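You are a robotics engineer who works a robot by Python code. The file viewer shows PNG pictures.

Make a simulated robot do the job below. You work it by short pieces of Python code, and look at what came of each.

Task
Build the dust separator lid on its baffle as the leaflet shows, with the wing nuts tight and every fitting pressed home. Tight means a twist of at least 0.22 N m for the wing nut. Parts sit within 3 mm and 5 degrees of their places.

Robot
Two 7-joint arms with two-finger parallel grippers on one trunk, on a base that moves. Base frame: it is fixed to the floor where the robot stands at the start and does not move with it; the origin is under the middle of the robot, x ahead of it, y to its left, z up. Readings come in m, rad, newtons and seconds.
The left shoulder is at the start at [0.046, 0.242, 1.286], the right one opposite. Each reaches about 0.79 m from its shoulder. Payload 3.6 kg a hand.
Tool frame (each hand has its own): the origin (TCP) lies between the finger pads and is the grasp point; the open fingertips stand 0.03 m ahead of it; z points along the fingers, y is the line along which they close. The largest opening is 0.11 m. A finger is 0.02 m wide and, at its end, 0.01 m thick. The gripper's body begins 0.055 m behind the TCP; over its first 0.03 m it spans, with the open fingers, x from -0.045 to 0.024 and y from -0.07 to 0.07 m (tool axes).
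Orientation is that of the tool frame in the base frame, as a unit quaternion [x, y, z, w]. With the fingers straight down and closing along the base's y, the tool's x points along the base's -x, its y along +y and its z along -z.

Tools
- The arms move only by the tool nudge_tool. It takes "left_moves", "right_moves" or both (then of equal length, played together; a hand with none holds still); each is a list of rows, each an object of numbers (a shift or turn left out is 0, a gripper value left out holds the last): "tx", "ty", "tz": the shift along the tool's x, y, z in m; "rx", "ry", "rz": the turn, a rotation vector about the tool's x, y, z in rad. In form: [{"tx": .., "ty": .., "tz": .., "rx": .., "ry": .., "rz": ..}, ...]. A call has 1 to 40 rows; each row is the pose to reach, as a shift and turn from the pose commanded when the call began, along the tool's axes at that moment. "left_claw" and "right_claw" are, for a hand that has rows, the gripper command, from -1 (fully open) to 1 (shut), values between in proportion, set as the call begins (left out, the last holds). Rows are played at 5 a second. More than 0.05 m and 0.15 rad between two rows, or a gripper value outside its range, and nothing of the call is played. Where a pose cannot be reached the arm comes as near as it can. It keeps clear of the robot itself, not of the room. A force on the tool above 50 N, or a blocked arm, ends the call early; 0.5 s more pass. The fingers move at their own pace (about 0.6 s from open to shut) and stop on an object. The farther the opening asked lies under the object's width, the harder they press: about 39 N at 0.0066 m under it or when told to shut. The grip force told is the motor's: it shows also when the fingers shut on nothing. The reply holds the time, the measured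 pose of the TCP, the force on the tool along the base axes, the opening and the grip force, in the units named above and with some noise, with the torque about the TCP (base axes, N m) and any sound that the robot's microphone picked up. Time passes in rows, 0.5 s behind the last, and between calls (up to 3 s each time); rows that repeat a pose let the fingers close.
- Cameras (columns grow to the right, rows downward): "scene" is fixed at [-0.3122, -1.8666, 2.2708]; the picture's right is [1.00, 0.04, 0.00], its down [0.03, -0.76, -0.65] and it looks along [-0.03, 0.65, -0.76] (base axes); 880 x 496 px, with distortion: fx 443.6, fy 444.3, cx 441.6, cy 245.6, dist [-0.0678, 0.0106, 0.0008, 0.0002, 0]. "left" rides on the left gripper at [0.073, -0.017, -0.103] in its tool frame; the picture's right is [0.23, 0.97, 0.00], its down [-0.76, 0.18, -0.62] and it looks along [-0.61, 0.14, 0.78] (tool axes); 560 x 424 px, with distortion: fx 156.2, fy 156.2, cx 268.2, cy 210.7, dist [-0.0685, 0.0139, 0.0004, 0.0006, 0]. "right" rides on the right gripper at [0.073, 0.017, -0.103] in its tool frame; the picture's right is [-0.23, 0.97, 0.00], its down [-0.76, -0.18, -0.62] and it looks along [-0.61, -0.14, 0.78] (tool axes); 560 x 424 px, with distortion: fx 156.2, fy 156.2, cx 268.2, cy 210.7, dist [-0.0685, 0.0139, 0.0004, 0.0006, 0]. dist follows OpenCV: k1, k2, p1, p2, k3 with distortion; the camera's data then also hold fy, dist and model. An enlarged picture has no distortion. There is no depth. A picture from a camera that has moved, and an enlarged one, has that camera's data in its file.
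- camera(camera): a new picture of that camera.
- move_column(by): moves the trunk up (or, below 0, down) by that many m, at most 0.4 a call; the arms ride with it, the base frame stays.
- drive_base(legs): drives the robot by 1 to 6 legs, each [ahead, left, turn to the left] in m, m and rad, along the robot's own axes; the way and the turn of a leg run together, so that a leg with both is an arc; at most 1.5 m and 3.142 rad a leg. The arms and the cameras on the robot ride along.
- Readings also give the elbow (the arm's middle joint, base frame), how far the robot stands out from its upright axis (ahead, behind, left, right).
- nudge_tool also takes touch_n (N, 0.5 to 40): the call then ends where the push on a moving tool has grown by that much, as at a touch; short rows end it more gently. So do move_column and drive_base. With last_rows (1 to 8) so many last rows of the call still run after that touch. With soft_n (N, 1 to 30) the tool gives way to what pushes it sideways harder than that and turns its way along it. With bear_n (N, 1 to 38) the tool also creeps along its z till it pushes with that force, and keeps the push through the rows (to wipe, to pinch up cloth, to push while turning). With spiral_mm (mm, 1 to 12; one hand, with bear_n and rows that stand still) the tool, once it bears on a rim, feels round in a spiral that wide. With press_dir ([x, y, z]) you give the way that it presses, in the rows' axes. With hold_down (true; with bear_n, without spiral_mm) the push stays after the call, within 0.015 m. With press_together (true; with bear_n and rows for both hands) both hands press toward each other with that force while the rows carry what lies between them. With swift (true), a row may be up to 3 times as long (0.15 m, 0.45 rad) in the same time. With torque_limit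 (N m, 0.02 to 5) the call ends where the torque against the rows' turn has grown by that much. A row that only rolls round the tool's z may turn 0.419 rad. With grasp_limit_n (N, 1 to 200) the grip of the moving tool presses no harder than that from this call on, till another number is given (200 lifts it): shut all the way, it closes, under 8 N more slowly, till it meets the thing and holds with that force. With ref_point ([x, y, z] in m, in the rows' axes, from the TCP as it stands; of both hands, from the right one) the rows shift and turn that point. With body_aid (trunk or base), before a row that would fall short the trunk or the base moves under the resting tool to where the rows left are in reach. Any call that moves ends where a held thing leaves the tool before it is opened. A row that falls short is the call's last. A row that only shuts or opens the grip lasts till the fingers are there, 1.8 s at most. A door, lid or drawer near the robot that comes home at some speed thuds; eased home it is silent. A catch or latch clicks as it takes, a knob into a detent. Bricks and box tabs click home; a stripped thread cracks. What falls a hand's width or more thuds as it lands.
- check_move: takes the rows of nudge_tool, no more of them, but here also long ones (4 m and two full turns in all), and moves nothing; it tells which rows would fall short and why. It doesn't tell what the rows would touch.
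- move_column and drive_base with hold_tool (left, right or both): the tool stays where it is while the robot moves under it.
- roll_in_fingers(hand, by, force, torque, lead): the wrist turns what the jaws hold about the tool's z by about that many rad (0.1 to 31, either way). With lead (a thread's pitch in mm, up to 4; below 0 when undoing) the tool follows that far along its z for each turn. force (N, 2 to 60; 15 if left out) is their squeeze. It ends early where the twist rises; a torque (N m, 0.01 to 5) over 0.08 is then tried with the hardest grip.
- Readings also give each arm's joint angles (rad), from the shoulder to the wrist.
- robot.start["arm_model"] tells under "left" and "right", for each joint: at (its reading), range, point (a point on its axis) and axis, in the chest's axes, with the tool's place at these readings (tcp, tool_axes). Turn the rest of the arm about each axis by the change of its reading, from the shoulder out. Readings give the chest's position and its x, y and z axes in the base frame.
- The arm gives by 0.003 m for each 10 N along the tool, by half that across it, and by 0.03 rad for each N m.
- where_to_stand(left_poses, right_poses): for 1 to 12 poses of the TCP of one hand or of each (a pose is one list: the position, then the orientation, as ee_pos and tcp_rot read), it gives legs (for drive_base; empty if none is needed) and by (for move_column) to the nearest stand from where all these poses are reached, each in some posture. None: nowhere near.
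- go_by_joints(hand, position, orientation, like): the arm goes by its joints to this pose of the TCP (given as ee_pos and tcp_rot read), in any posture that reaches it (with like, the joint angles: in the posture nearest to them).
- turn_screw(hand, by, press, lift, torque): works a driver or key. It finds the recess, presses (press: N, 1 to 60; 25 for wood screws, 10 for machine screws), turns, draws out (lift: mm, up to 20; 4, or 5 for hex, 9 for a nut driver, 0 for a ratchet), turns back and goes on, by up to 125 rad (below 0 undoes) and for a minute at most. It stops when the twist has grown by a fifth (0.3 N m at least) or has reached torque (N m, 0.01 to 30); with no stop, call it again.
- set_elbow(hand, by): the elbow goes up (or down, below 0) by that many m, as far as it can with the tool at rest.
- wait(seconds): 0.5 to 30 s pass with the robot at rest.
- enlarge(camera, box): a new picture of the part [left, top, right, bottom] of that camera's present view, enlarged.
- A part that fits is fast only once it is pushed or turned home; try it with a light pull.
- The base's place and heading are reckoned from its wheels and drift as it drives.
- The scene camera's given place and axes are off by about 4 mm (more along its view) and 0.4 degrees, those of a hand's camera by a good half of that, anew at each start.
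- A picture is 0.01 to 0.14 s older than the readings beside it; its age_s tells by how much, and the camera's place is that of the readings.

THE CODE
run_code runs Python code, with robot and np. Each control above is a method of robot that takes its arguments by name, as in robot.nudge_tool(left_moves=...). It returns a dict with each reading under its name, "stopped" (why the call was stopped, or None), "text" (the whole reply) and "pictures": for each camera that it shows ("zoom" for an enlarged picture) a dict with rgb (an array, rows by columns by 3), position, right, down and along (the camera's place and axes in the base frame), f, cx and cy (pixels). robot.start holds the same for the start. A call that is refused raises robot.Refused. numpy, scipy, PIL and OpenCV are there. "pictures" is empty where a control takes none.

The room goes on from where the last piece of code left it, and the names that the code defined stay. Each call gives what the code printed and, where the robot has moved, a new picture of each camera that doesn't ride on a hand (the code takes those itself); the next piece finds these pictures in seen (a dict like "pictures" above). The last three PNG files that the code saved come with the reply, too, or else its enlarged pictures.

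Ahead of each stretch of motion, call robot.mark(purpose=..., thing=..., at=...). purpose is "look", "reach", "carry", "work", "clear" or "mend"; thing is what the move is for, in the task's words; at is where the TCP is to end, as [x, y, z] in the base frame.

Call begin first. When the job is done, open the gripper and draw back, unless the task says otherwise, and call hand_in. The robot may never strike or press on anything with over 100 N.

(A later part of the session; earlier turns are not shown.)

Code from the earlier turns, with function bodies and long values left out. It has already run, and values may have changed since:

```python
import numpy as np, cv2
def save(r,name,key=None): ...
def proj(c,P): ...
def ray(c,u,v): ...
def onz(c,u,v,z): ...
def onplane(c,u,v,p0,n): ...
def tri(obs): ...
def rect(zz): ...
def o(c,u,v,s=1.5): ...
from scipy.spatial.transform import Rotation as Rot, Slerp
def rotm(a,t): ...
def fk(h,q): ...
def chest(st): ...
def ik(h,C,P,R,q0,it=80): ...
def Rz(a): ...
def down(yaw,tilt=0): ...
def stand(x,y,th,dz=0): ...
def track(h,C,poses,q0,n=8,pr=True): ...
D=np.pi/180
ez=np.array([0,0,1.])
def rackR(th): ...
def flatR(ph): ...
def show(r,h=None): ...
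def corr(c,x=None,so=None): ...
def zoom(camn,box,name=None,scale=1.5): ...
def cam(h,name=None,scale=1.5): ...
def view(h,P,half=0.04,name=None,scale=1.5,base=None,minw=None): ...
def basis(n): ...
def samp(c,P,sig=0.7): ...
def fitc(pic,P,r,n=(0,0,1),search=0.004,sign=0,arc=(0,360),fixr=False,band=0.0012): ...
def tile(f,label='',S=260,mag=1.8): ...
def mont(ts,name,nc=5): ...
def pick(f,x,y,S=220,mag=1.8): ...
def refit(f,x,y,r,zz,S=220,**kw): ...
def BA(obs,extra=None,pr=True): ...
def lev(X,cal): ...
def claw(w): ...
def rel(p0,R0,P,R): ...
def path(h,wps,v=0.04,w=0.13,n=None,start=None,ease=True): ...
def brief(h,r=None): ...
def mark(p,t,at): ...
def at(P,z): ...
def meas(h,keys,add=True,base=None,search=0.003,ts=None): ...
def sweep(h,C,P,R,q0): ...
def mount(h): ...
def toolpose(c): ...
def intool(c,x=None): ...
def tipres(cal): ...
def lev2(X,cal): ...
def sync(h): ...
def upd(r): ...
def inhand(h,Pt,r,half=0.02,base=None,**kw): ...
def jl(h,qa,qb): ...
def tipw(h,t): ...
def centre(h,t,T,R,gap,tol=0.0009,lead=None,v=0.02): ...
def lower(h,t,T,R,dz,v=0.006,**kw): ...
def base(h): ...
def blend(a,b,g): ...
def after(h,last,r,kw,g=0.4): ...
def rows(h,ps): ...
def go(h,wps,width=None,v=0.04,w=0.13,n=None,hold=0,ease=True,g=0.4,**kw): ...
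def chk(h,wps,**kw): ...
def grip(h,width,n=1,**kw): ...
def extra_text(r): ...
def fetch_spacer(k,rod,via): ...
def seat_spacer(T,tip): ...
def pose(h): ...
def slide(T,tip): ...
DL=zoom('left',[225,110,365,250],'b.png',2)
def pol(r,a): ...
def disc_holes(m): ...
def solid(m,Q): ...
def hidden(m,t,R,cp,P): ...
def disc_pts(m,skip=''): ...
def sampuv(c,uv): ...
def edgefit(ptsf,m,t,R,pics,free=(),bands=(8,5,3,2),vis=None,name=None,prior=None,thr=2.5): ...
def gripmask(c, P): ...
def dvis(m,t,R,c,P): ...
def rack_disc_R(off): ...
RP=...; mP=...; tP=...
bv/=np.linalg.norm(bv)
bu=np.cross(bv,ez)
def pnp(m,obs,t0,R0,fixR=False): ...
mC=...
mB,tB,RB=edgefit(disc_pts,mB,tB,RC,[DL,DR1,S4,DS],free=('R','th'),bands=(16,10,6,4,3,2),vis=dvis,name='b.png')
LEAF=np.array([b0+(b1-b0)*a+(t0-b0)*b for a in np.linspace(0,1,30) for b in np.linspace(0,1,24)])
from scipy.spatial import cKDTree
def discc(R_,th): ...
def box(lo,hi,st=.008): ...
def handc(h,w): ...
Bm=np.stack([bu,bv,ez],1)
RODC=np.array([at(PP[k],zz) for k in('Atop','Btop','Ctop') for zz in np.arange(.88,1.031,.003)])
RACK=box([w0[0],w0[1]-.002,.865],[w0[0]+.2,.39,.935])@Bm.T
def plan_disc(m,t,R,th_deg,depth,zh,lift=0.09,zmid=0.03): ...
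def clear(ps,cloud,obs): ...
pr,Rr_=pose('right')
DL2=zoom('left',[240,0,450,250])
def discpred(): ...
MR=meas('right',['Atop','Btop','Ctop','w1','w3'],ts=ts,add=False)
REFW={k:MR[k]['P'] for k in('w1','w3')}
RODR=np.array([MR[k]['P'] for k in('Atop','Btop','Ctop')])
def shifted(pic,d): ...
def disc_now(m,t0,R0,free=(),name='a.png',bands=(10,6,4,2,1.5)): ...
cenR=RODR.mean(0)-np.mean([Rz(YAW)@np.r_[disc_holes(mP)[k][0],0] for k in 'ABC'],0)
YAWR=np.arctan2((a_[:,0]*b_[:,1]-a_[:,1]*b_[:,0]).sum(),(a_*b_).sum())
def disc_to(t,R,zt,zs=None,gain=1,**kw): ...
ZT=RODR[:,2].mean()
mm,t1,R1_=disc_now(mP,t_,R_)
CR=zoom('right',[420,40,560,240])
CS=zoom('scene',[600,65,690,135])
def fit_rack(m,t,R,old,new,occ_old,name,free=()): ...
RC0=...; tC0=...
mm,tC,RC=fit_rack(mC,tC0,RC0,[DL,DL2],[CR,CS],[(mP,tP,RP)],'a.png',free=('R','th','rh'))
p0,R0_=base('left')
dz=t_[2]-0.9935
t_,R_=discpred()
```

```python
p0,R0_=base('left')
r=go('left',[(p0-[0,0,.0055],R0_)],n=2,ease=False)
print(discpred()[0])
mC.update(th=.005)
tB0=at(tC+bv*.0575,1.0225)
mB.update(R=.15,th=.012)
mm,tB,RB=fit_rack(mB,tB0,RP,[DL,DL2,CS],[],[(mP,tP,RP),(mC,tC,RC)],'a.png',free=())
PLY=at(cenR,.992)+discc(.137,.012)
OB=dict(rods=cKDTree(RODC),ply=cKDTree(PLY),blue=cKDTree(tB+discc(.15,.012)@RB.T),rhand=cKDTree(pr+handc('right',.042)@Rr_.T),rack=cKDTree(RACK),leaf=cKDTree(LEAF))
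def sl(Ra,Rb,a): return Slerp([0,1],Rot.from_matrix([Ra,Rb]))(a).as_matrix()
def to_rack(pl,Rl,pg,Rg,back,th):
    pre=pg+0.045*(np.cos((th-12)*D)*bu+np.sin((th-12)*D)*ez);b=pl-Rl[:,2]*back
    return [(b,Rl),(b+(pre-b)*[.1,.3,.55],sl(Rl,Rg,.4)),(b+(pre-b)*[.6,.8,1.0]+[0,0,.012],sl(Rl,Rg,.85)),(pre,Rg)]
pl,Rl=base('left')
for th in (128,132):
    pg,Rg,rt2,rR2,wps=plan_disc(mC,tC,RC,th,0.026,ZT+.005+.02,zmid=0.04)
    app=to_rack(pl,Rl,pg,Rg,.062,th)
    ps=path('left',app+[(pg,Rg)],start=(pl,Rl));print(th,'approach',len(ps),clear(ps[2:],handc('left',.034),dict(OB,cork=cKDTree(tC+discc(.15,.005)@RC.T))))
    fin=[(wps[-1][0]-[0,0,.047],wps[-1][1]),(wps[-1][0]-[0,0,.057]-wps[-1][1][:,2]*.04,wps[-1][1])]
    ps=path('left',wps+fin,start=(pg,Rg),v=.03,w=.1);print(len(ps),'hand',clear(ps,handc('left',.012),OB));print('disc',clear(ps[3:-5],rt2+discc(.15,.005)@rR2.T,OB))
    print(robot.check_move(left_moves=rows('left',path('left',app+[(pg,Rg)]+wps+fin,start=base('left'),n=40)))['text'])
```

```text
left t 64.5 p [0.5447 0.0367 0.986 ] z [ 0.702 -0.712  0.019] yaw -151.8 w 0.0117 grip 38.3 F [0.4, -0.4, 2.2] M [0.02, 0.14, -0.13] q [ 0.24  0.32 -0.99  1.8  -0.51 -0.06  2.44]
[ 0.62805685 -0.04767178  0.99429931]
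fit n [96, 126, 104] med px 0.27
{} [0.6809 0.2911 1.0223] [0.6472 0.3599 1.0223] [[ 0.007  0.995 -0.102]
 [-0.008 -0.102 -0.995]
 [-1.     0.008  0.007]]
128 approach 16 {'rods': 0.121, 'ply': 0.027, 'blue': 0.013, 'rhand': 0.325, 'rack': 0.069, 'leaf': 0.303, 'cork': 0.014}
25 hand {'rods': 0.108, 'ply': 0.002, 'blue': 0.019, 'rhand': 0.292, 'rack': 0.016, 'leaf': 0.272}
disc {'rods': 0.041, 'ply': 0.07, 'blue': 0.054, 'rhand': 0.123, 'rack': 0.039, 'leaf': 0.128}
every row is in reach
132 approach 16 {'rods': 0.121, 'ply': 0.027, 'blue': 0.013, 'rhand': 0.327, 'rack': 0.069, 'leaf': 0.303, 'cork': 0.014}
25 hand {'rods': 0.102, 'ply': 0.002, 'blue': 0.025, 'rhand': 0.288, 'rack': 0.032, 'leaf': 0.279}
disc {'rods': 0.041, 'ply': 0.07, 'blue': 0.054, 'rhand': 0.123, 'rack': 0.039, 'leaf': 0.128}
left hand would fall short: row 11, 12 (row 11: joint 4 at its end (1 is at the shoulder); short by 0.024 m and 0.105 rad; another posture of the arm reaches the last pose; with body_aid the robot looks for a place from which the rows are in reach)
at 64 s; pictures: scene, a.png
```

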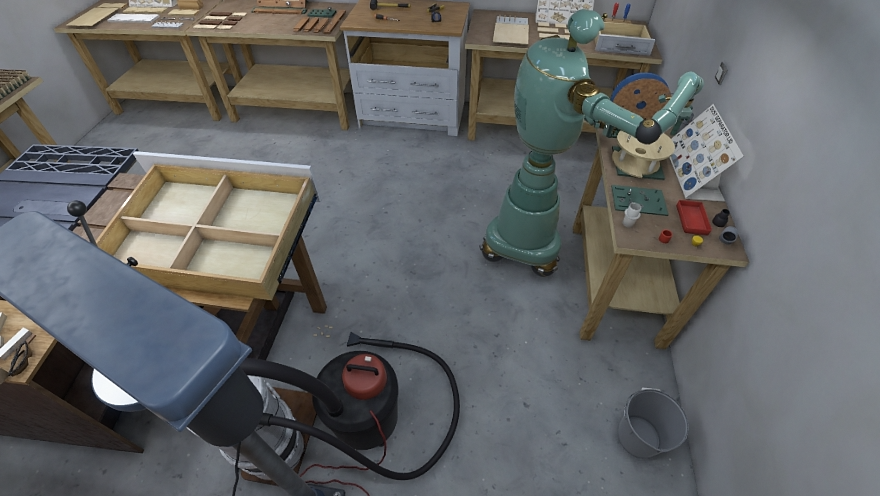

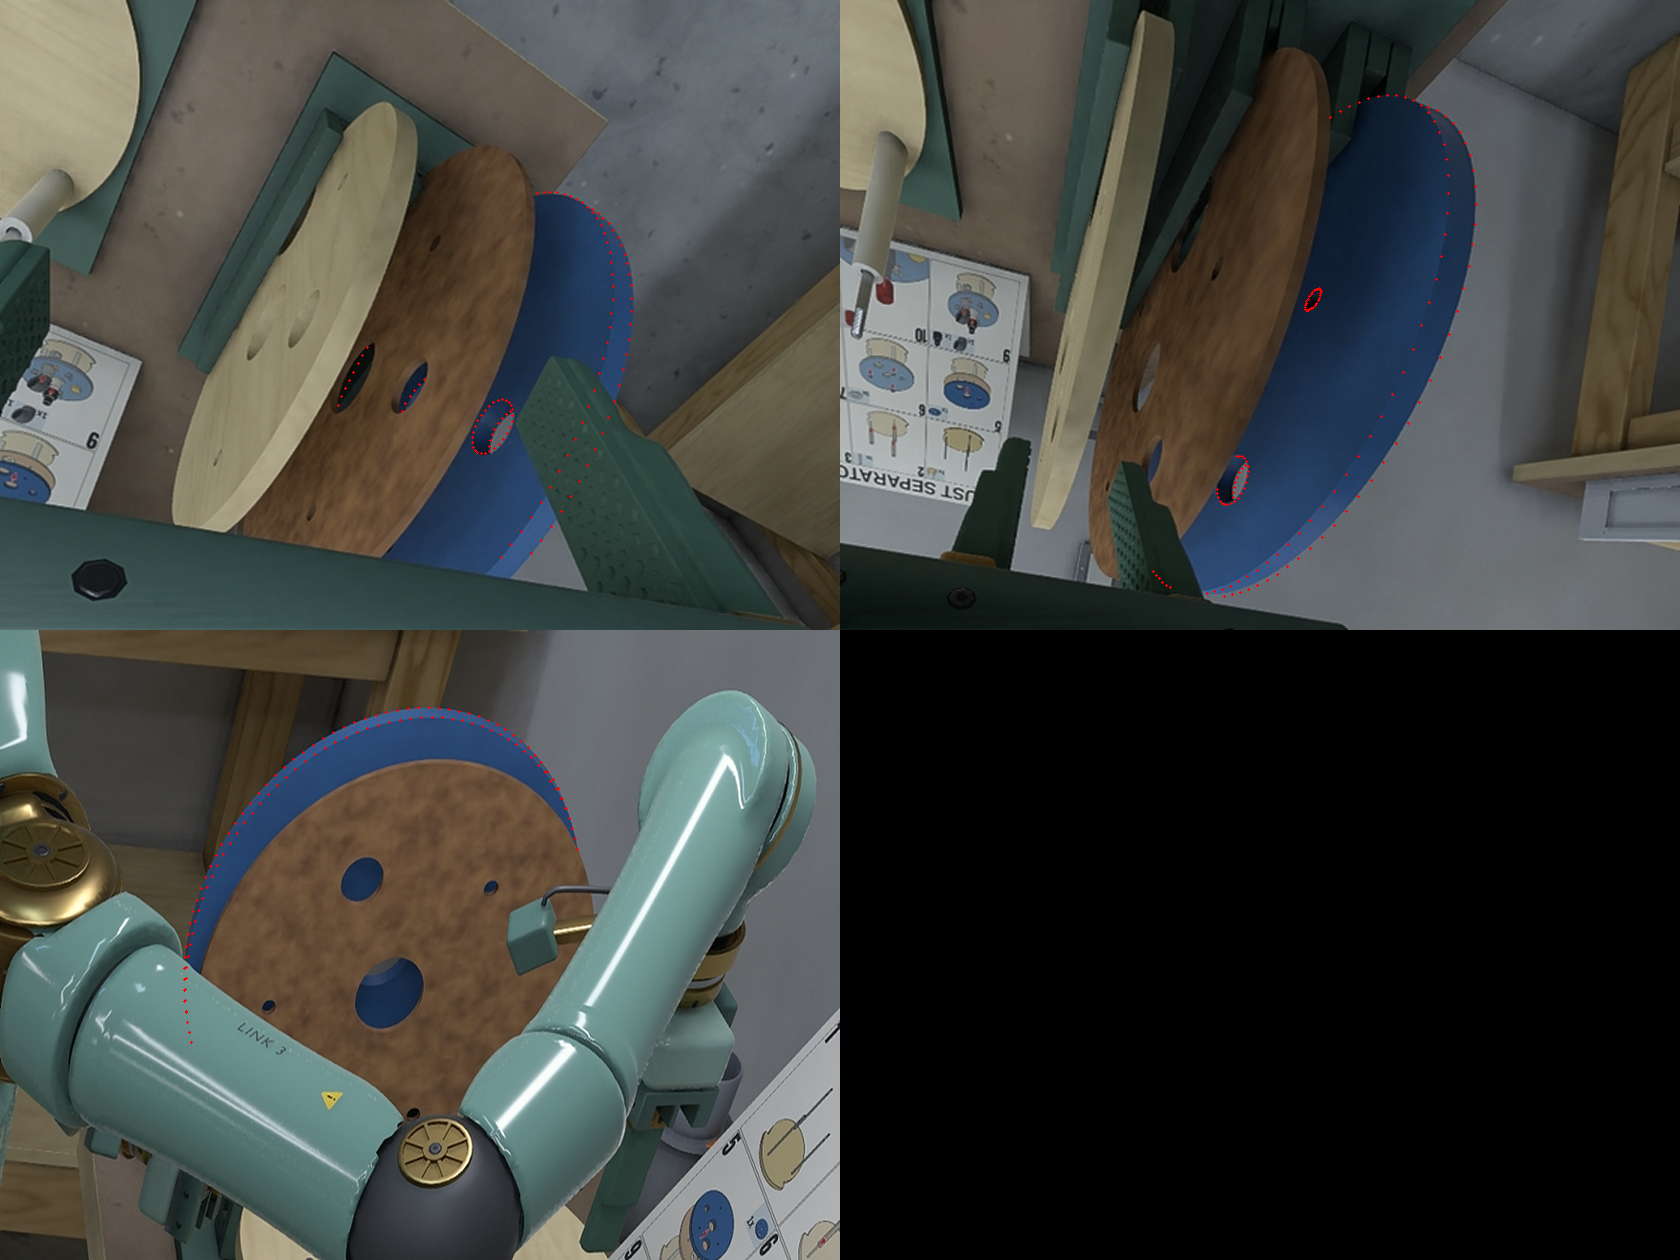

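```python
pg,Rg,rt,rR,wps=plan_disc(mC,tC,RC,128.5,0.026,ZT+.005+.02,zmid=0.03)
app=to_rack(pl,Rl,pg,Rg,.062,128.5)
res=robot.check_move(left_moves=rows('left',path('left',app+[(pg,Rg)]+wps,start=base('left'),n=40)));print(res['text'])
if 'every row' in res['text']:
    mark('clear','plywood disc',app[0][0])
    grip('left',0.032)
    mark('reach','cork disc',pg)
    go('left',app,v=0.03,w=0.11)
    c=cam('left','a.png');Z=zoom('left',[200,130,340,250],'b.png');cr=cam('right','c.png')
```

```text
every row is in reach
left t 66.4 p [0.5454 0.0378 0.9833] z [ 0.701 -0.713  0.004] yaw -124.5 w 0.0317 grip 0.0 F [0.3, -0.4, 0.9] M [0.03, 0.04, 0.01] q [ 0.26  0.33 -1.01  1.8  -0.49 -0.08  2.44]
left t 70.5 p [0.5608 0.2529 1.1823] z [ 0.616 -0.065 -0.785] yaw -6.1 w 0.0317 grip 0.1 F [-1.1, -0.4, -0.6] M [0.02, -0.04, 0.0] q [ 1.79  0.81 -1.57  2.32  1.57 -1.64  1.78]
at 70 s; pictures: scene, a.png, b.png, c.png
```

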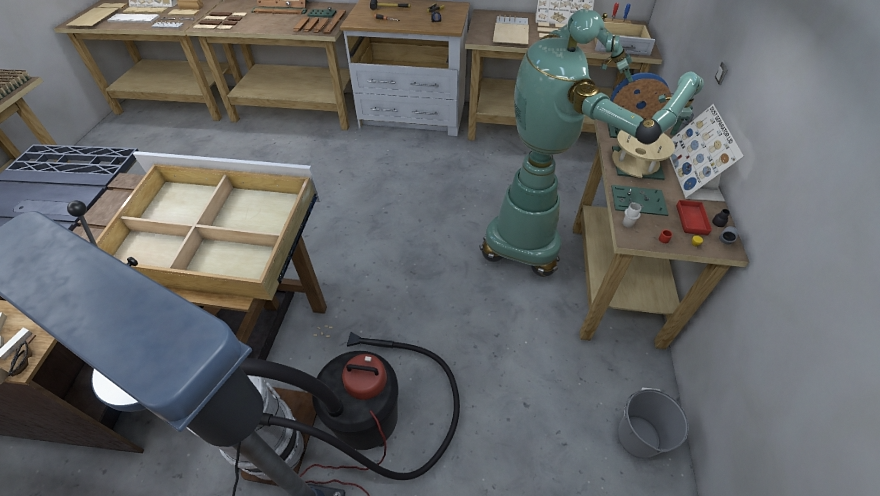

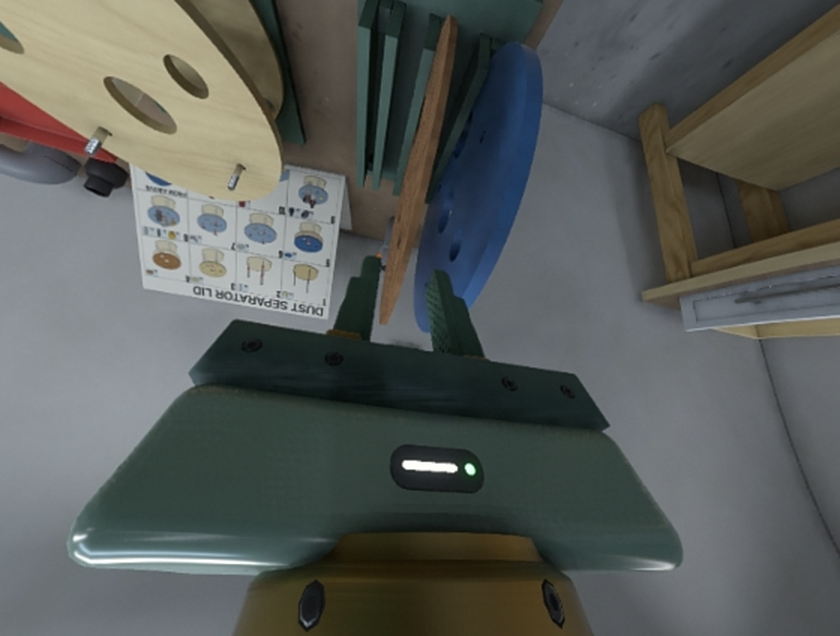

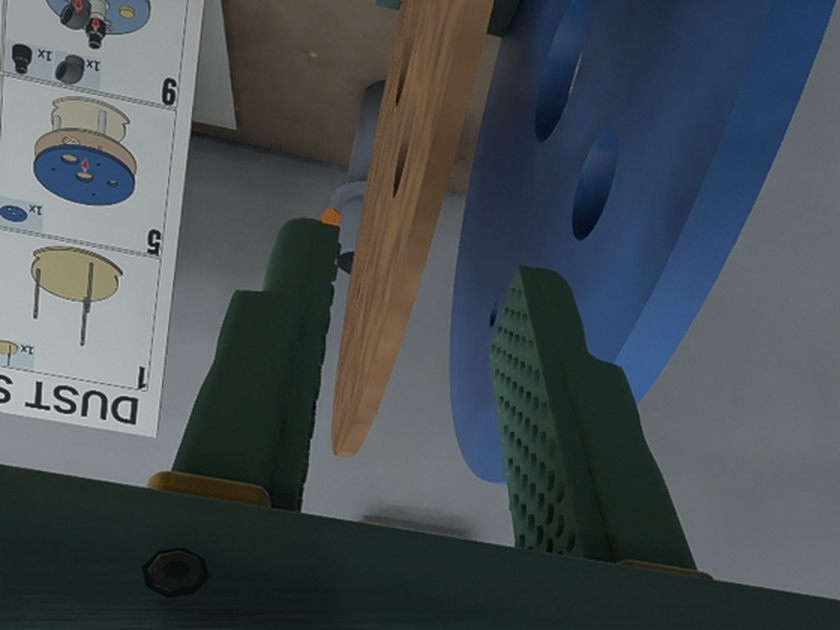

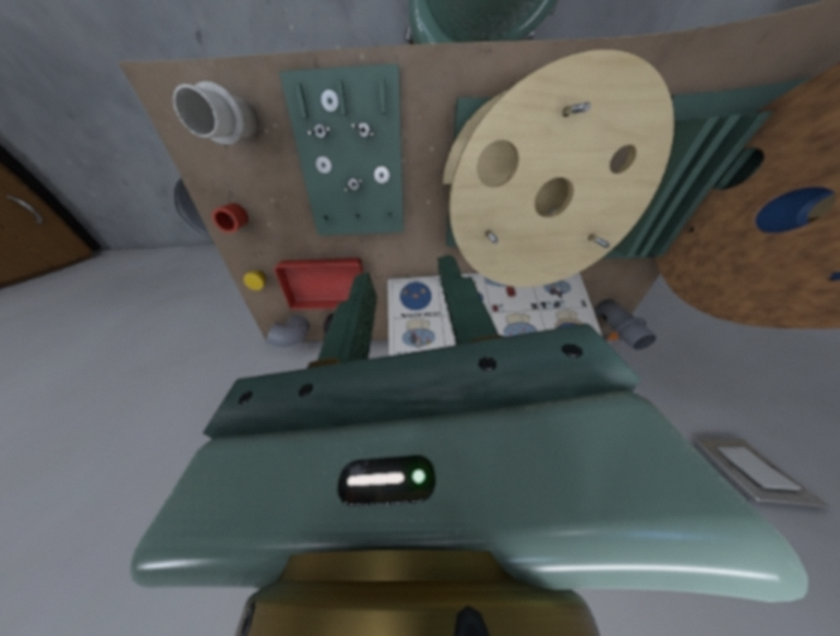

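```python
def rods_now():
    ts=[];M=meas('right',['Atop','Btop','Ctop','w1','w3'],ts=ts,add=False);mont(ts,'c.png')
    d=np.mean([REFW[k]-M[k]['P'] for k in REFW],0);Rn=np.array([M[k]['P']+d for k in('Atop','Btop','Ctop')]);print('rods moved',((Rn-RODR)*1000).round(1).tolist());return Rn
Rn=rods_now()
zs=[zoom('right',[290,20,470,200]),zoom('left',[0,0,200,140])]
_,tPl,RPl=edgefit(disc_pts,mP,at(cenR,.992),Rz(YAWR),zs,bands=(5,3,2,1.5),vis=dvis);print(tPl,RPl[:,2],np.degrees(np.arctan2(RPl[1,0],RPl[0,0])))
DL3=zoom('left',[240,0,400,240])
_,t2,R2_=edgefit(disc_pts,mC,tC,RC,[DL3,CR],bands=(3,2,1.5),vis=dvis);print((t2-tC)@Bm,R2_[:,2])
go('left',[(pg,Rg)],v=0.02)
grip('left',0)
mark('carry','cork disc',wps[-1][0]-[0,0,.047])
go('left',wps[:2],v=0.025)
t_,R_=discpred();ZL=zoom('left',[220,0,350,240]);Z=zoom('right',[380,30,560,260])
_,t2,R2_=edgefit(disc_pts,mC,t_,R_,[Z,ZL],bands=(5,3,2),vis=dvis,name='a.png');print('slip',((t2-t_)*1000).round(1),np.degrees(Rot.from_matrix(R_.T@R2_).as_rotvec()).round(2))
```

```text
right Atop [0.7 0.7 0. ] 3.0 0.04
right Btop [0.7 1.1 0. ] 3.0 0.06
right Ctop [1.  0.3 0. ] 3.0 0.07
right w1 [1.6 0.2 0. ] 12.08 0.05
right w3 [1.4 0.1 0. ] 12.07 0.05
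rods moved [[-0.1, 0.7, 0.0], [0.6, 0.9, 0.0], [0.0, 0.2, 0.0]]
fit n [362, 238] med px 0.27
[ 0.63048942 -0.04845382  0.99334469] [0.00106853 0.00130088 0.99999858] -96.1562125602279
fit n [296, 192] med px 0.24
[-0.00077128  0.00022511 -0.00040225] [-1.07862296e-01 -9.94165839e-01  9.97818029e-05]
left t 71.6 p [0.5804 0.2499 1.1419] z [ 0.615 -0.064 -0.786] yaw -6.0 w 0.0317 grip 0.0 F [-0.7, 0.4, -0.5] M [0.01, -0.01, -0.07] q [ 1.68  0.78 -1.61  2.26  1.41 -1.58  1.75]
left t 72.6 p [0.5806 0.2503 1.1422] z [ 0.615 -0.066 -0.786] yaw -6.0 w 0.0039 grip 38.4 F [0.5, 0.9, 0.1] M [0.06, 0.0, 0.02] q [ 1.67  0.78 -1.6   2.26  1.41 -1.57  1.75]
left t 74.3 p [0.5798 0.2504 1.232 ] z [ 0.616 -0.067 -0.785] yaw -5.9 w 0.0039 grip 39.2 F [-0.9, 0.5, -1.8] M [0.04, 0.15, -0.02] q [ 1.87  0.77 -1.52  2.21  1.71 -1.66  1.71]
fit n [112, 233] med px 0.27
slip [ 1.1 -0.8 -1.5] [-0.41 -0.44  0.35]
at 74 s; pictures: scene, c.png, a.png
```

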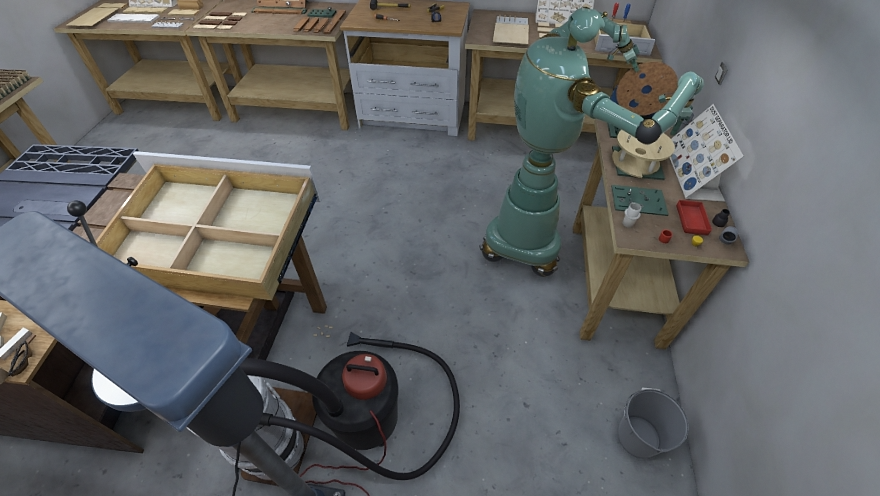

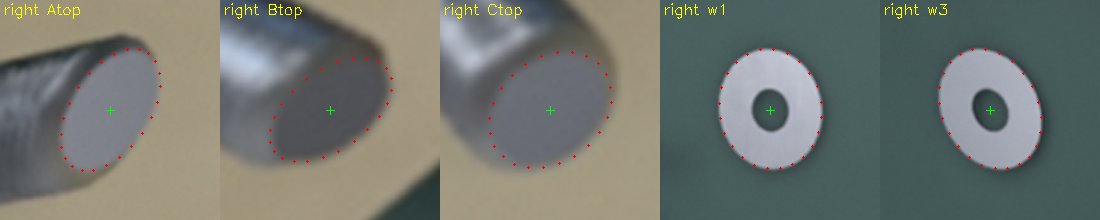

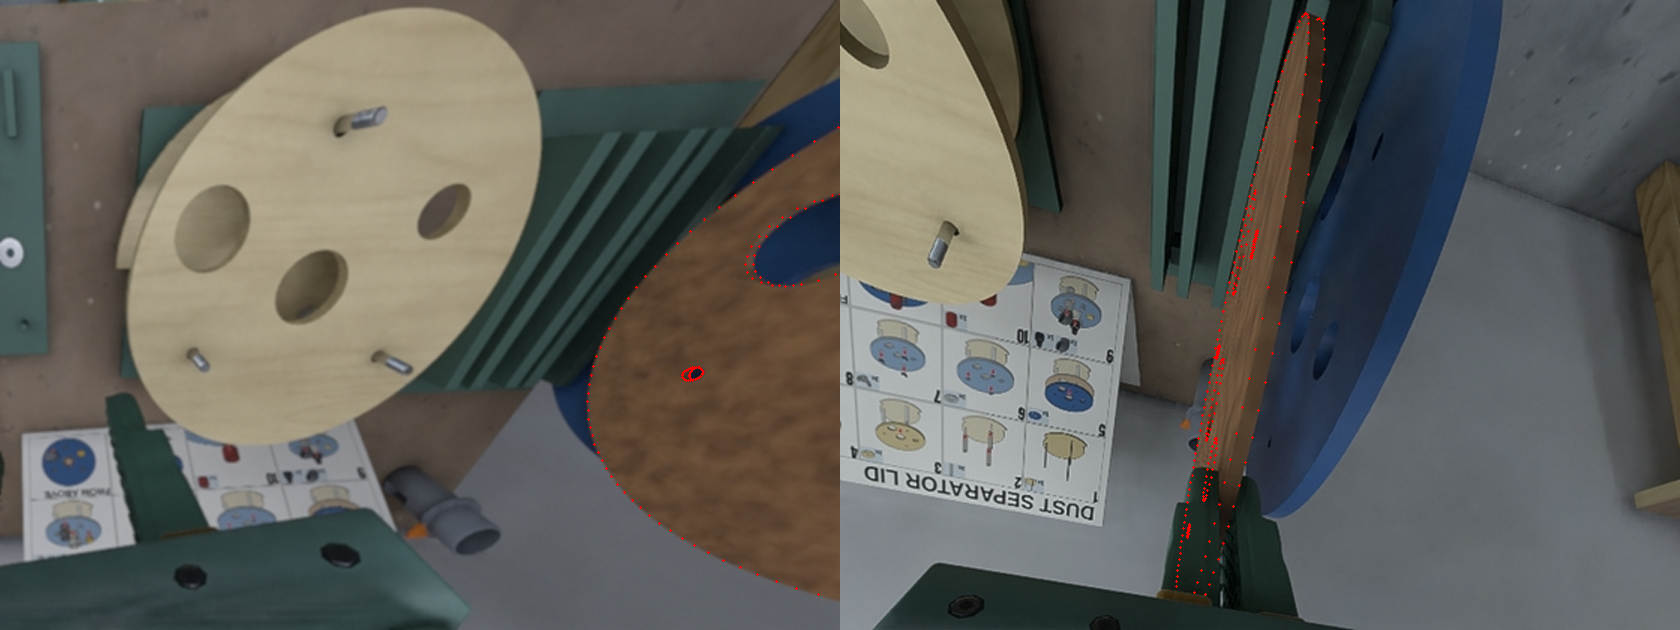

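```python
def setrods(Rn):
    global RODR,YAWR,cenR
    RODR=Rn;Hh=np.array([disc_holes(mP)[k][0] for k in 'ABC']);a_=Hh-Hh.mean(0);b_=RODR[:,:2]-RODR[:,:2].mean(0)
    YAWR=np.arctan2((a_[:,0]*b_[:,1]-a_[:,1]*b_[:,0]).sum(),(a_*b_).sum());cenR=RODR.mean(0)-Rz(YAWR)@np.r_[Hh.mean(0),0];print(cenR,YAWR/D)
setrods(0.4*RODR+0.6*Rn)
go('left',wps[2:],v=0.035,w=0.11)
t_,R_=discpred()
mm,t1,R1_=disc_now(mC,t_,R_,free=('R',),bands=(10,6,3,2,1.5));print(mm['R'],t_,R_[:,2])
```

```text
[ 0.62834821 -0.04790753  1.02983335] -96.16628012500537
left t 78.1 p [0.5475 0.0797 1.0504] z [ 0.535 -0.845 -0.002] yaw -38.7 w 0.0039 grip 39.3 F [-0.4, 0.1, -1.7] M [0.18, 0.13, -0.02] q [ 0.61  0.61 -1.21  1.96  0.73 -0.02  1.56]
fit n [223, 231, 244] med px 0.26
cam shift [-0.   2.1  0. ] centre [ 0.6304 -0.0513  1.0529] normal [ 0.0071 -0.0011  1.    ] yaw -95.89
hole-rod mm [[2.2, -3.8, 18.7], [1.6, -3.2, 17.7], [2.4, -3.0, 17.7]]
0.14916391064131715 [ 0.62986404 -0.0504517   1.05251274] [-0.00429641 -0.00537185  0.99997634]
at 78 s; pictures: scene, a.png
```

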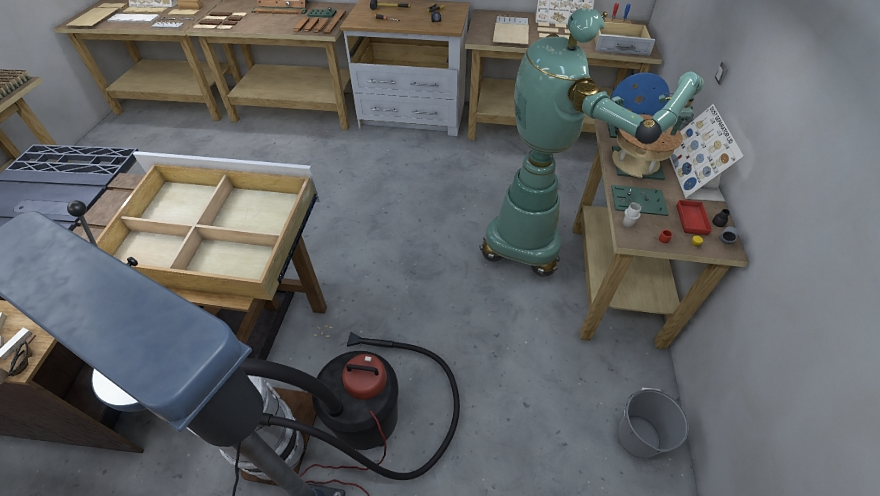

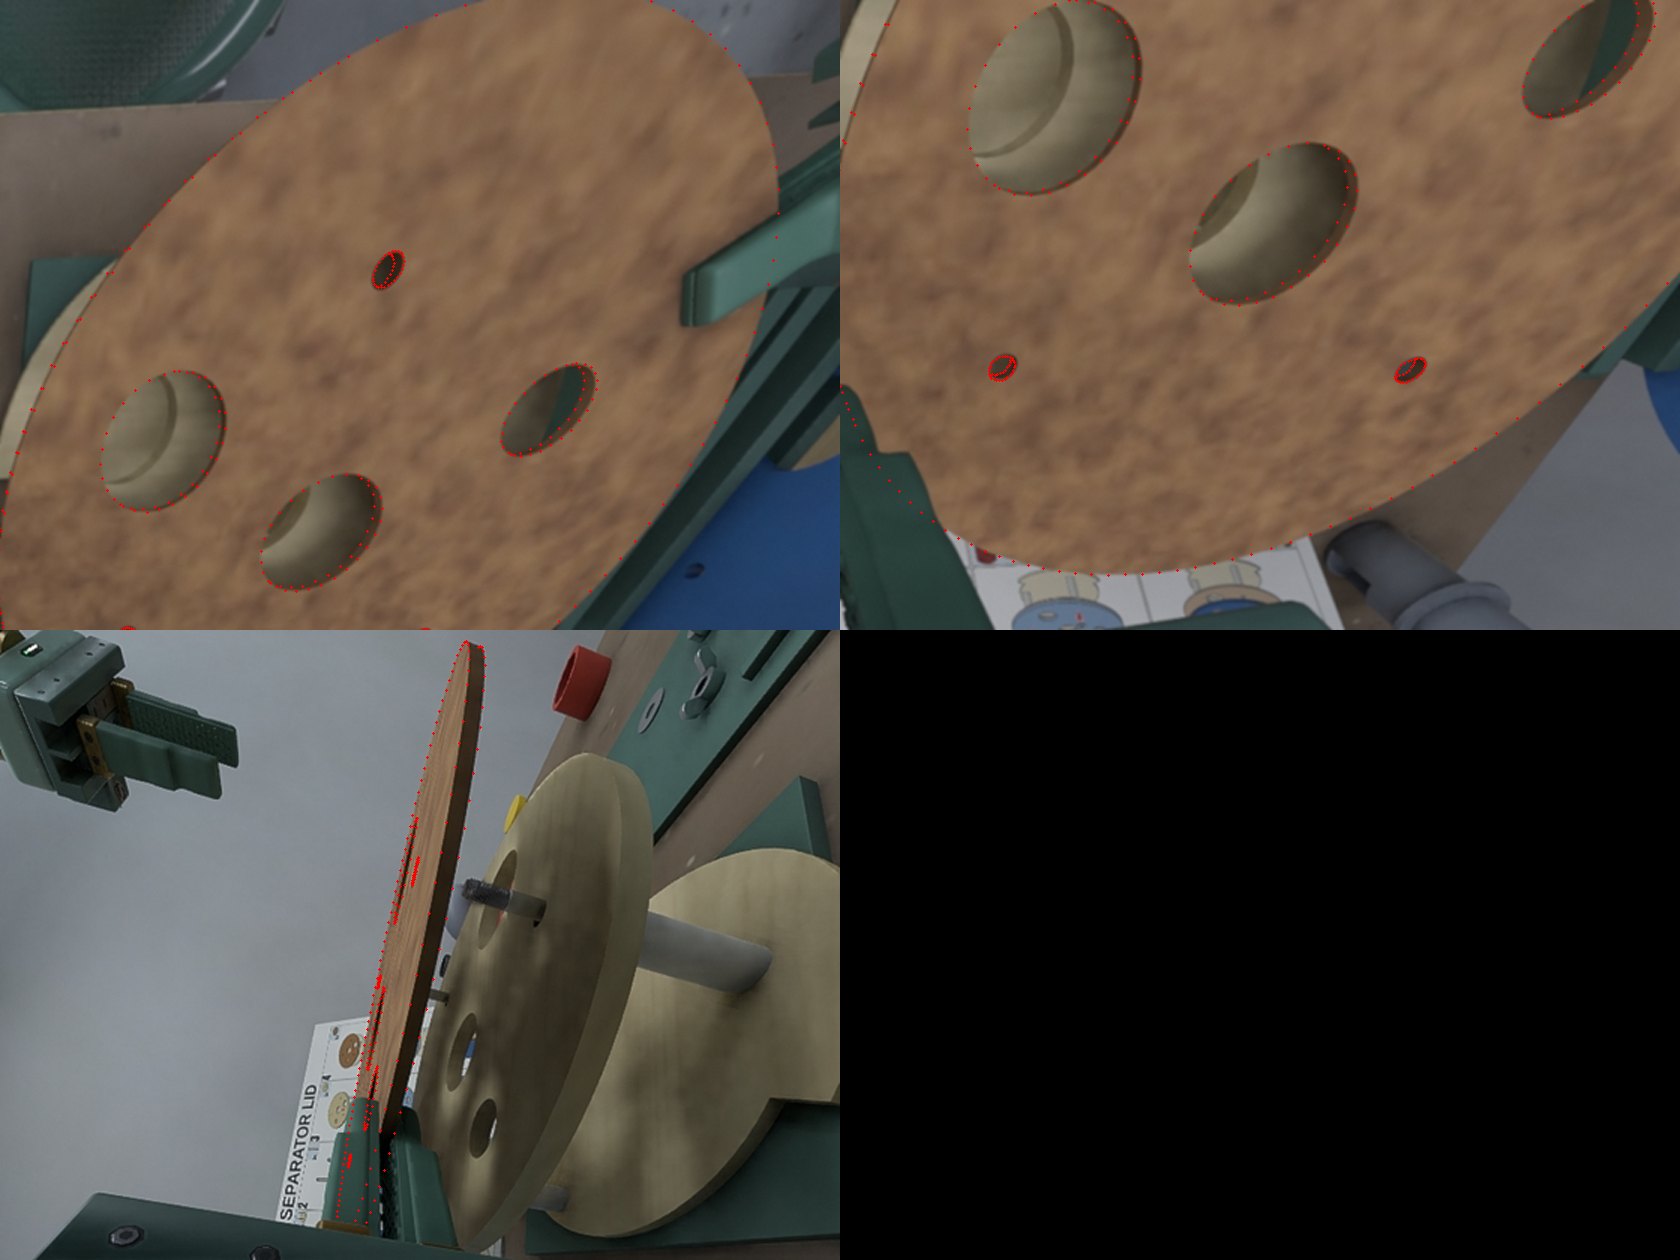

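```python
REFP=MR['w1']['ob'][0]
def asref(pic):
    q=dict(pic)
    for k in('position','right','down','along'): q[k]=REFP[k]
    return q
def refshift():
    b=asref(cam('right'));return np.mean([REFW[k]-fitc(asref(view('right',REFW[k],.02,base=b)),REFW[k],.012,search=.003)['P'] for k in REFW],0)
def disc_now(m,t0,R0,free=(),name='a.png',bands=(10,6,3,2,1.5)):
    d=refshift()
    zs=[shifted(asref(zoom('right',bx)),d) for bx in ([300,0,520,165],[300,100,460,220])]
    zl=zoom('left',[220,0,350,240])
    mm,t,R=edgefit(disc_pts,m,t0,R0,zs+[zl],free=free,bands=bands,vis=dvis,name=name)
    H=disc_holes(mm);hs=np.array([t+R@np.r_[H[k][0],-m['th']] for k in 'ABC'])
    print('cam shift',(d*1000).round(1),'centre',t.round(4),'normal',R[:,2].round(4),'yaw %.2f'%np.degrees(np.arctan2(R[1,0],R[0,0])));print('hole-rod mm',((hs-RODR)*1000).round(1).tolist())
    return mm,t,R
mC.update(R=.1494,th=.004)
mm,t1,R1_=disc_now(mC,t1,R1_,name=None)
te,Re,_=disc_to(t1,R1_,ZT+.004+.003,gain=0.85)
mm,t1,R1_=disc_now(mC,te,Re)
```

```text
fit n [222, 230, 240] med px 0.26
cam shift [0.3 0.1 0. ] centre [ 0.6302 -0.051   1.0529] normal [ 0.0062 -0.0019  1.    ] yaw -95.85
hole-rod mm [[2.0, -3.6, 19.6], [1.3, -2.9, 18.8], [2.3, -2.7, 18.6]]
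left t 79.0 p [0.5475 0.083  1.0357] z [ 0.533 -0.846  0.006] yaw -110.1 w 0.0039 grip 39.4 F [-0.5, -0.4, -1.8] M [0.22, 0.13, 0.03] q [ 0.63  0.61 -1.26  1.91  0.71  0.07  1.54]
fit n [251, 229, 230] med px 0.26
cam shift [0.1 0.1 0. ] centre [ 0.6302 -0.0479  1.0396] normal [0.0035 0.0071 1.    ] yaw -95.88
hole-rod mm [[2.0, -0.5, 6.1], [1.4, 0.1, 5.0], [2.3, 0.3, 6.2]]
at 79 s; pictures: scene, a.png
```

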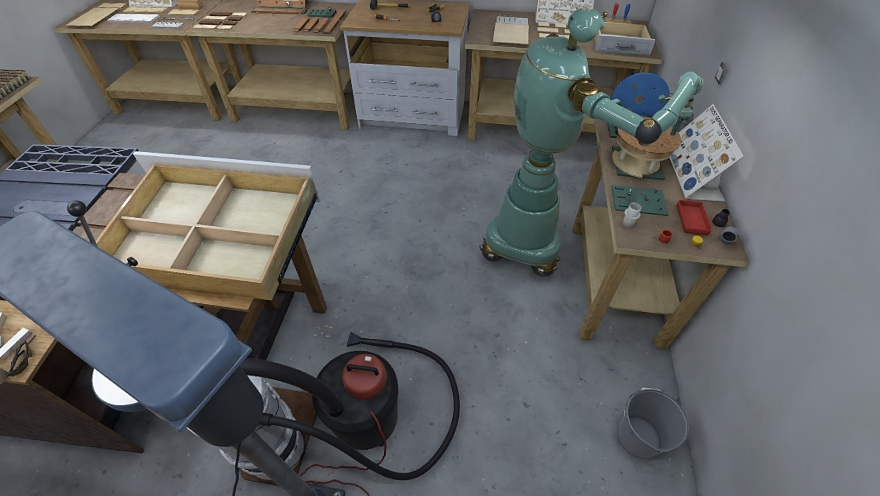

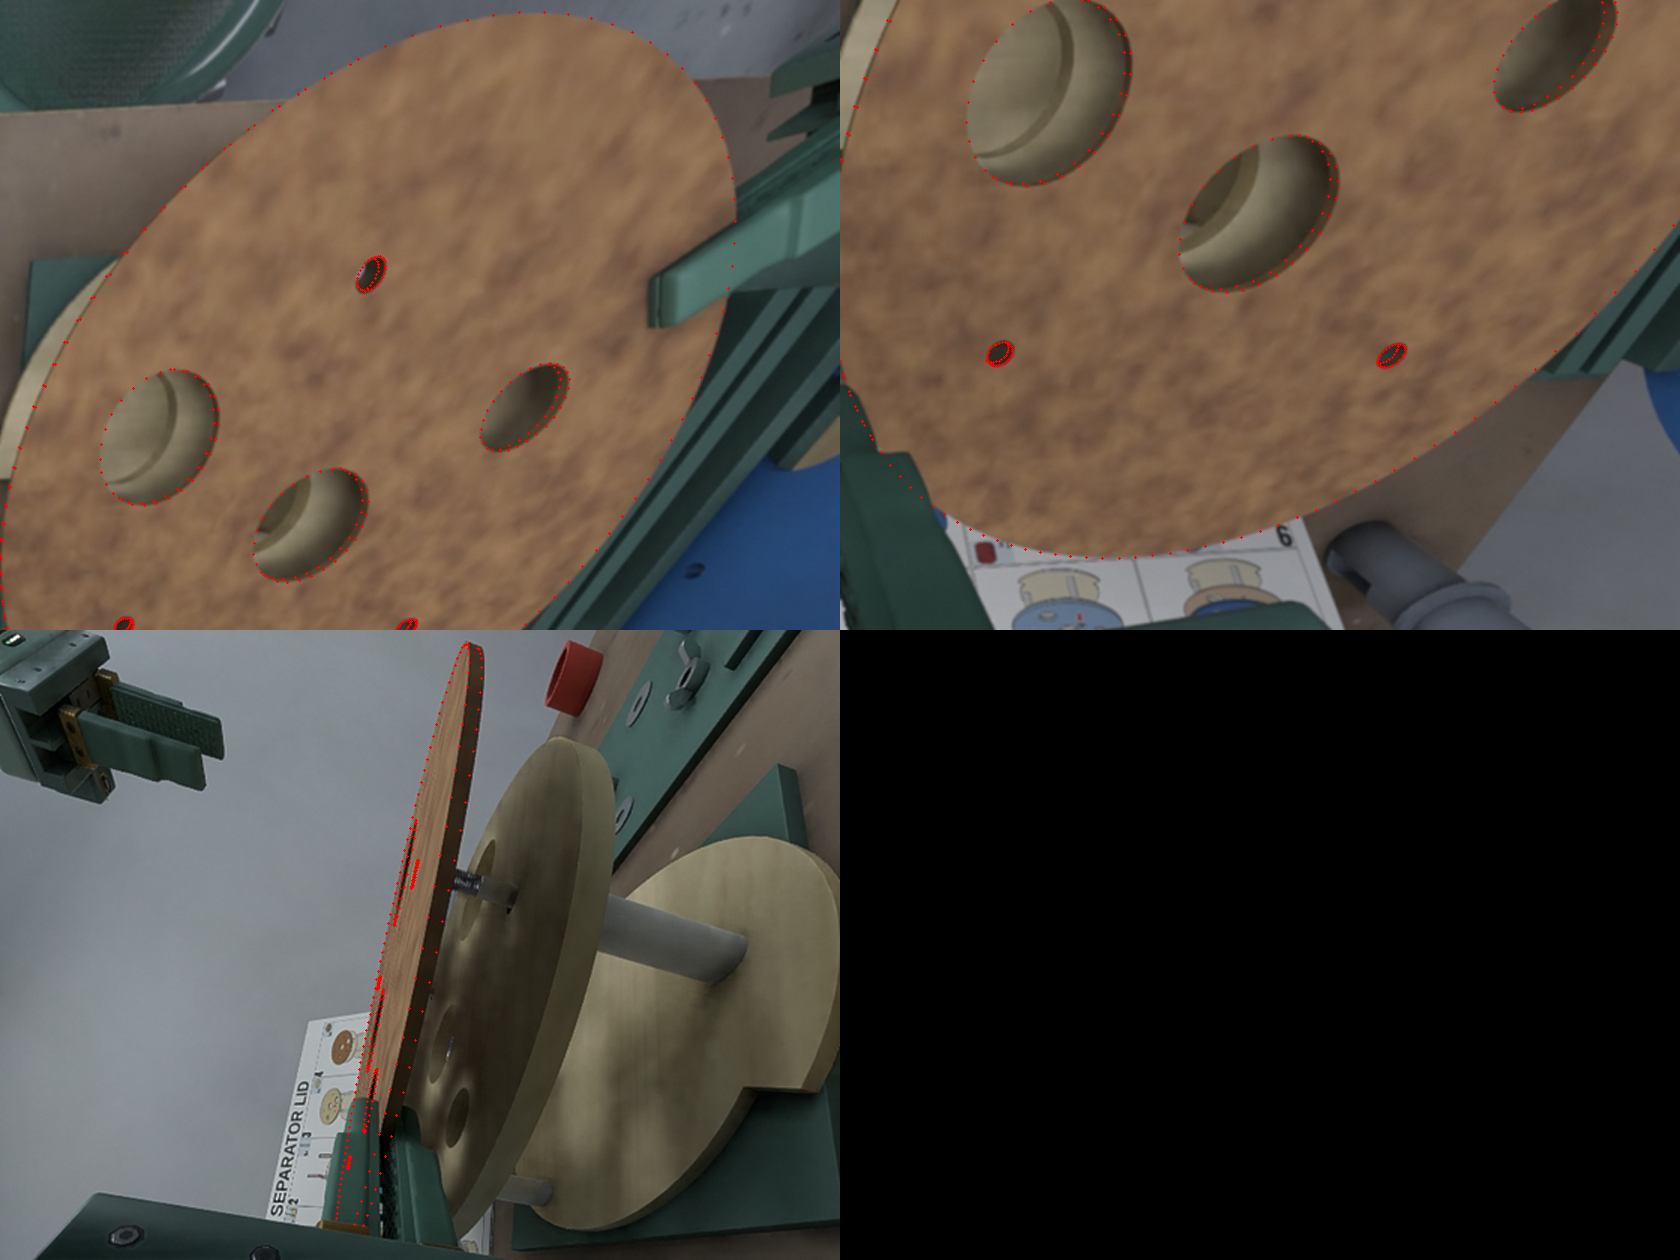

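```python
te,Re,_=disc_to(t1,R1_,ZT+.004+.002,gain=0.8,ease=False,n=2)
mm,t1,R1_=disc_now(mC,te,Re,name=None)
H=disc_holes(mC);err=np.array([t1+R1_@np.r_[H[k][0],0] for k in 'ABC'])[:,:2]-RODR[:,:2]
if np.linalg.norm(err,axis=1).max()<0.0014:
    te,Re,r=disc_to(t1,R1_,ZT-0.006,gain=0.5,v=0.004,ease=False,touch_n=4)
    mm,t1,R1_=disc_now(mC,*discpred())
```

```text
left t 80.3 p [0.5476 0.0848 1.0339] z [ 0.526 -0.85   0.002] yaw -67.5 w 0.0039 grip 38.9 F [0.1, -0.2, -0.7] M [0.21, 0.13, -0.02] q [ 0.65  0.62 -1.28  1.91  0.71  0.08  1.54]
fit n [268, 226, 228] med px 0.27
cam shift [0.1 0.1 0. ] centre [ 0.6278 -0.0478  1.0363] normal [-7.e-04 -5.e-04  1.e+00] yaw -96.34
hole-rod mm [[-0.4, 0.4, 2.5], [-0.4, -0.3, 2.6], [-0.8, 0.1, 2.5]]
left t 81.5 p [0.5462 0.0828 1.0208] z [ 0.526 -0.85   0.001] yaw -65.6 w 0.0039 grip 39.2 F [-0.3, 0.8, -1.3] M [0.17, 0.1, -0.02] q [ 0.65  0.61 -1.31  1.87  0.69  0.13  1.53]
fit n [303, 222, 224] med px 0.44
cam shift [0.1 0.1 0. ] centre [ 0.6279 -0.0471  1.0236] normal [-0.0056 -0.0029  1.    ] yaw -96.32
hole-rod mm [[-0.3, 1.1, -10.7], [-0.3, 0.5, -9.7], [-0.7, 0.9, -10.3]]
at 82 s; pictures: scene, a.png
```

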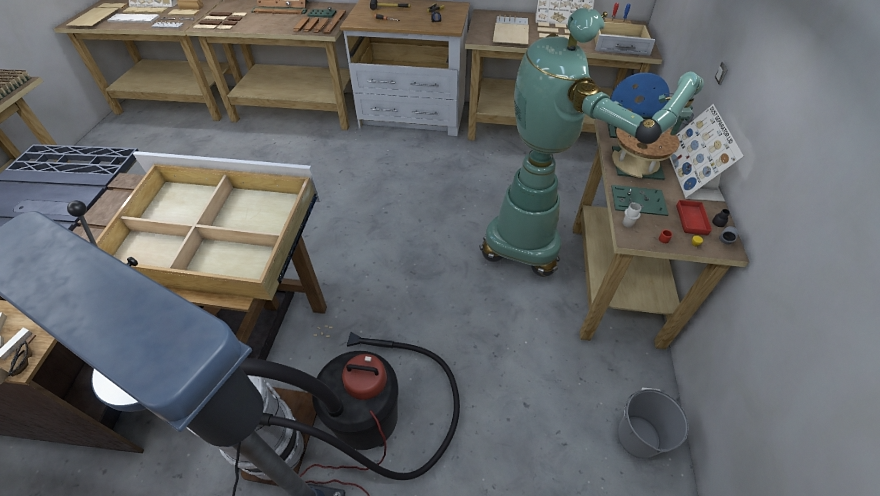

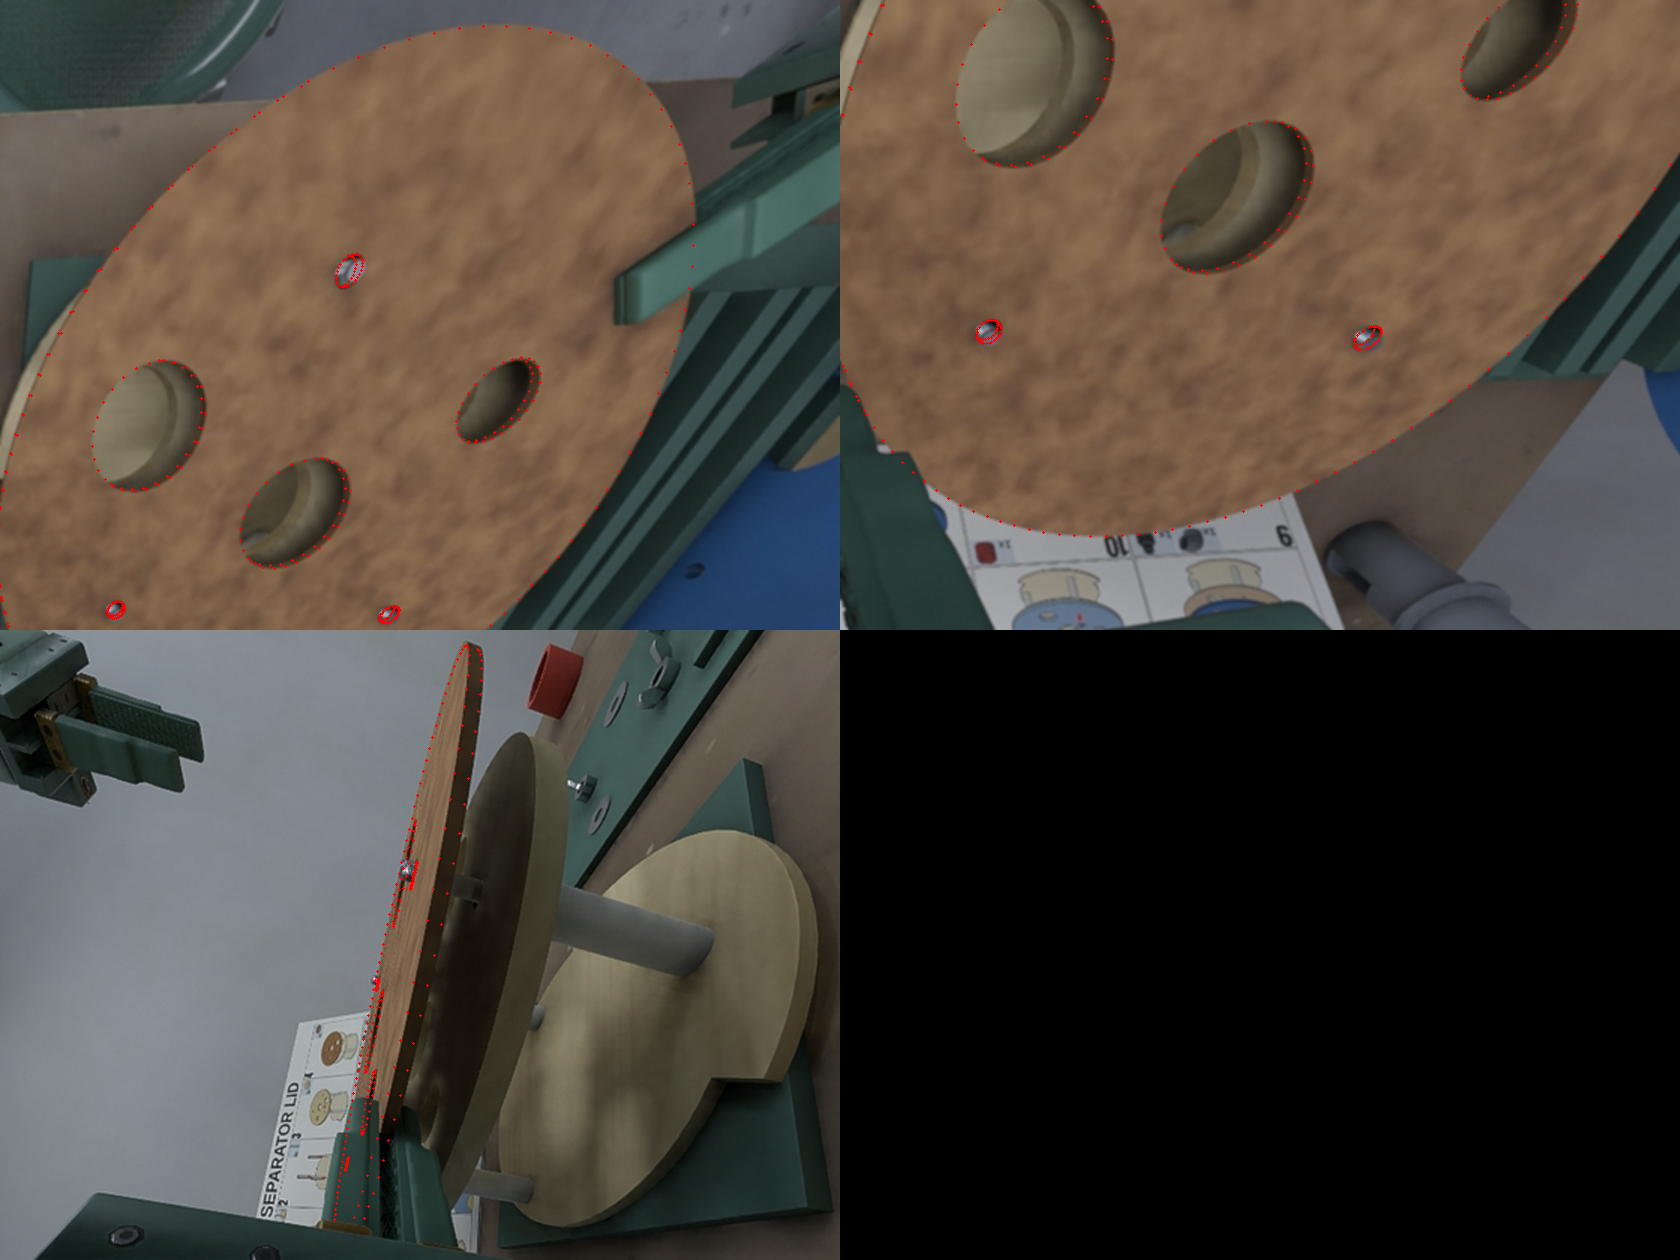

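```python
p0,R0_=base('left');pm,_=pose('left')
go('left',[(p0+[0,-.0004,1.0112-pm[2]],R0_)],v=0.006,ease=False,g=0)
p0,R0_=base('left');zt=at(R0_[:,2],0)
mark('clear','cork disc',p0-zt*.05-[0,0,.012])
go('left',[(p0,R0_),(p0-zt*.0175,R0_),(p0-zt*.019-[0,0,.012],R0_),(p0-zt*.046-[0,0,.0125],R0_)],width=0.012,v=0.009,ease=False)
c=cam('left','a.png');cr=cam('right','b.png')
d=refshift();zs=[shifted(asref(zoom('right',[280,10,480,210])),d),zoom('left',[200,0,380,240])]
_,tCl,RCl=edgefit(disc_pts,mC,at(cenR,.9965),Rz(YAWR),zs,bands=(5,3,2,1.5),vis=dvis,name='c.png');print(tCl,RCl[:,2],np.degrees(np.arctan2(RCl[1,0],RCl[0,0])))
```

```text
left t 82.4 p [0.5465 0.0824 1.0124] z [ 0.526 -0.851  0.002] yaw -67.9 w 0.0039 grip 39.2 F [0.1, -0.9, -1.3] M [0.2, 0.13, 0.0] q [ 0.65  0.61 -1.33  1.84  0.68  0.16  1.52]
left t 84.4 p [0.5216 0.1221 0.9996] z [ 0.527 -0.85   0.001] yaw -65.5 w 0.0119 grip 0.0 F [0.6, 0.9, 0.5] M [-0.01, 0.02, 0.04] q [ 0.64  0.74 -1.39  1.89  0.63  0.28  1.51]
fit n [381, 294] med px 0.26
[ 0.62703259 -0.04773583  0.99882773] [0.0027133  0.00311825 0.99999146] -96.28980686049086
at 84 s; pictures: scene, a.png, b.png, c.png
```

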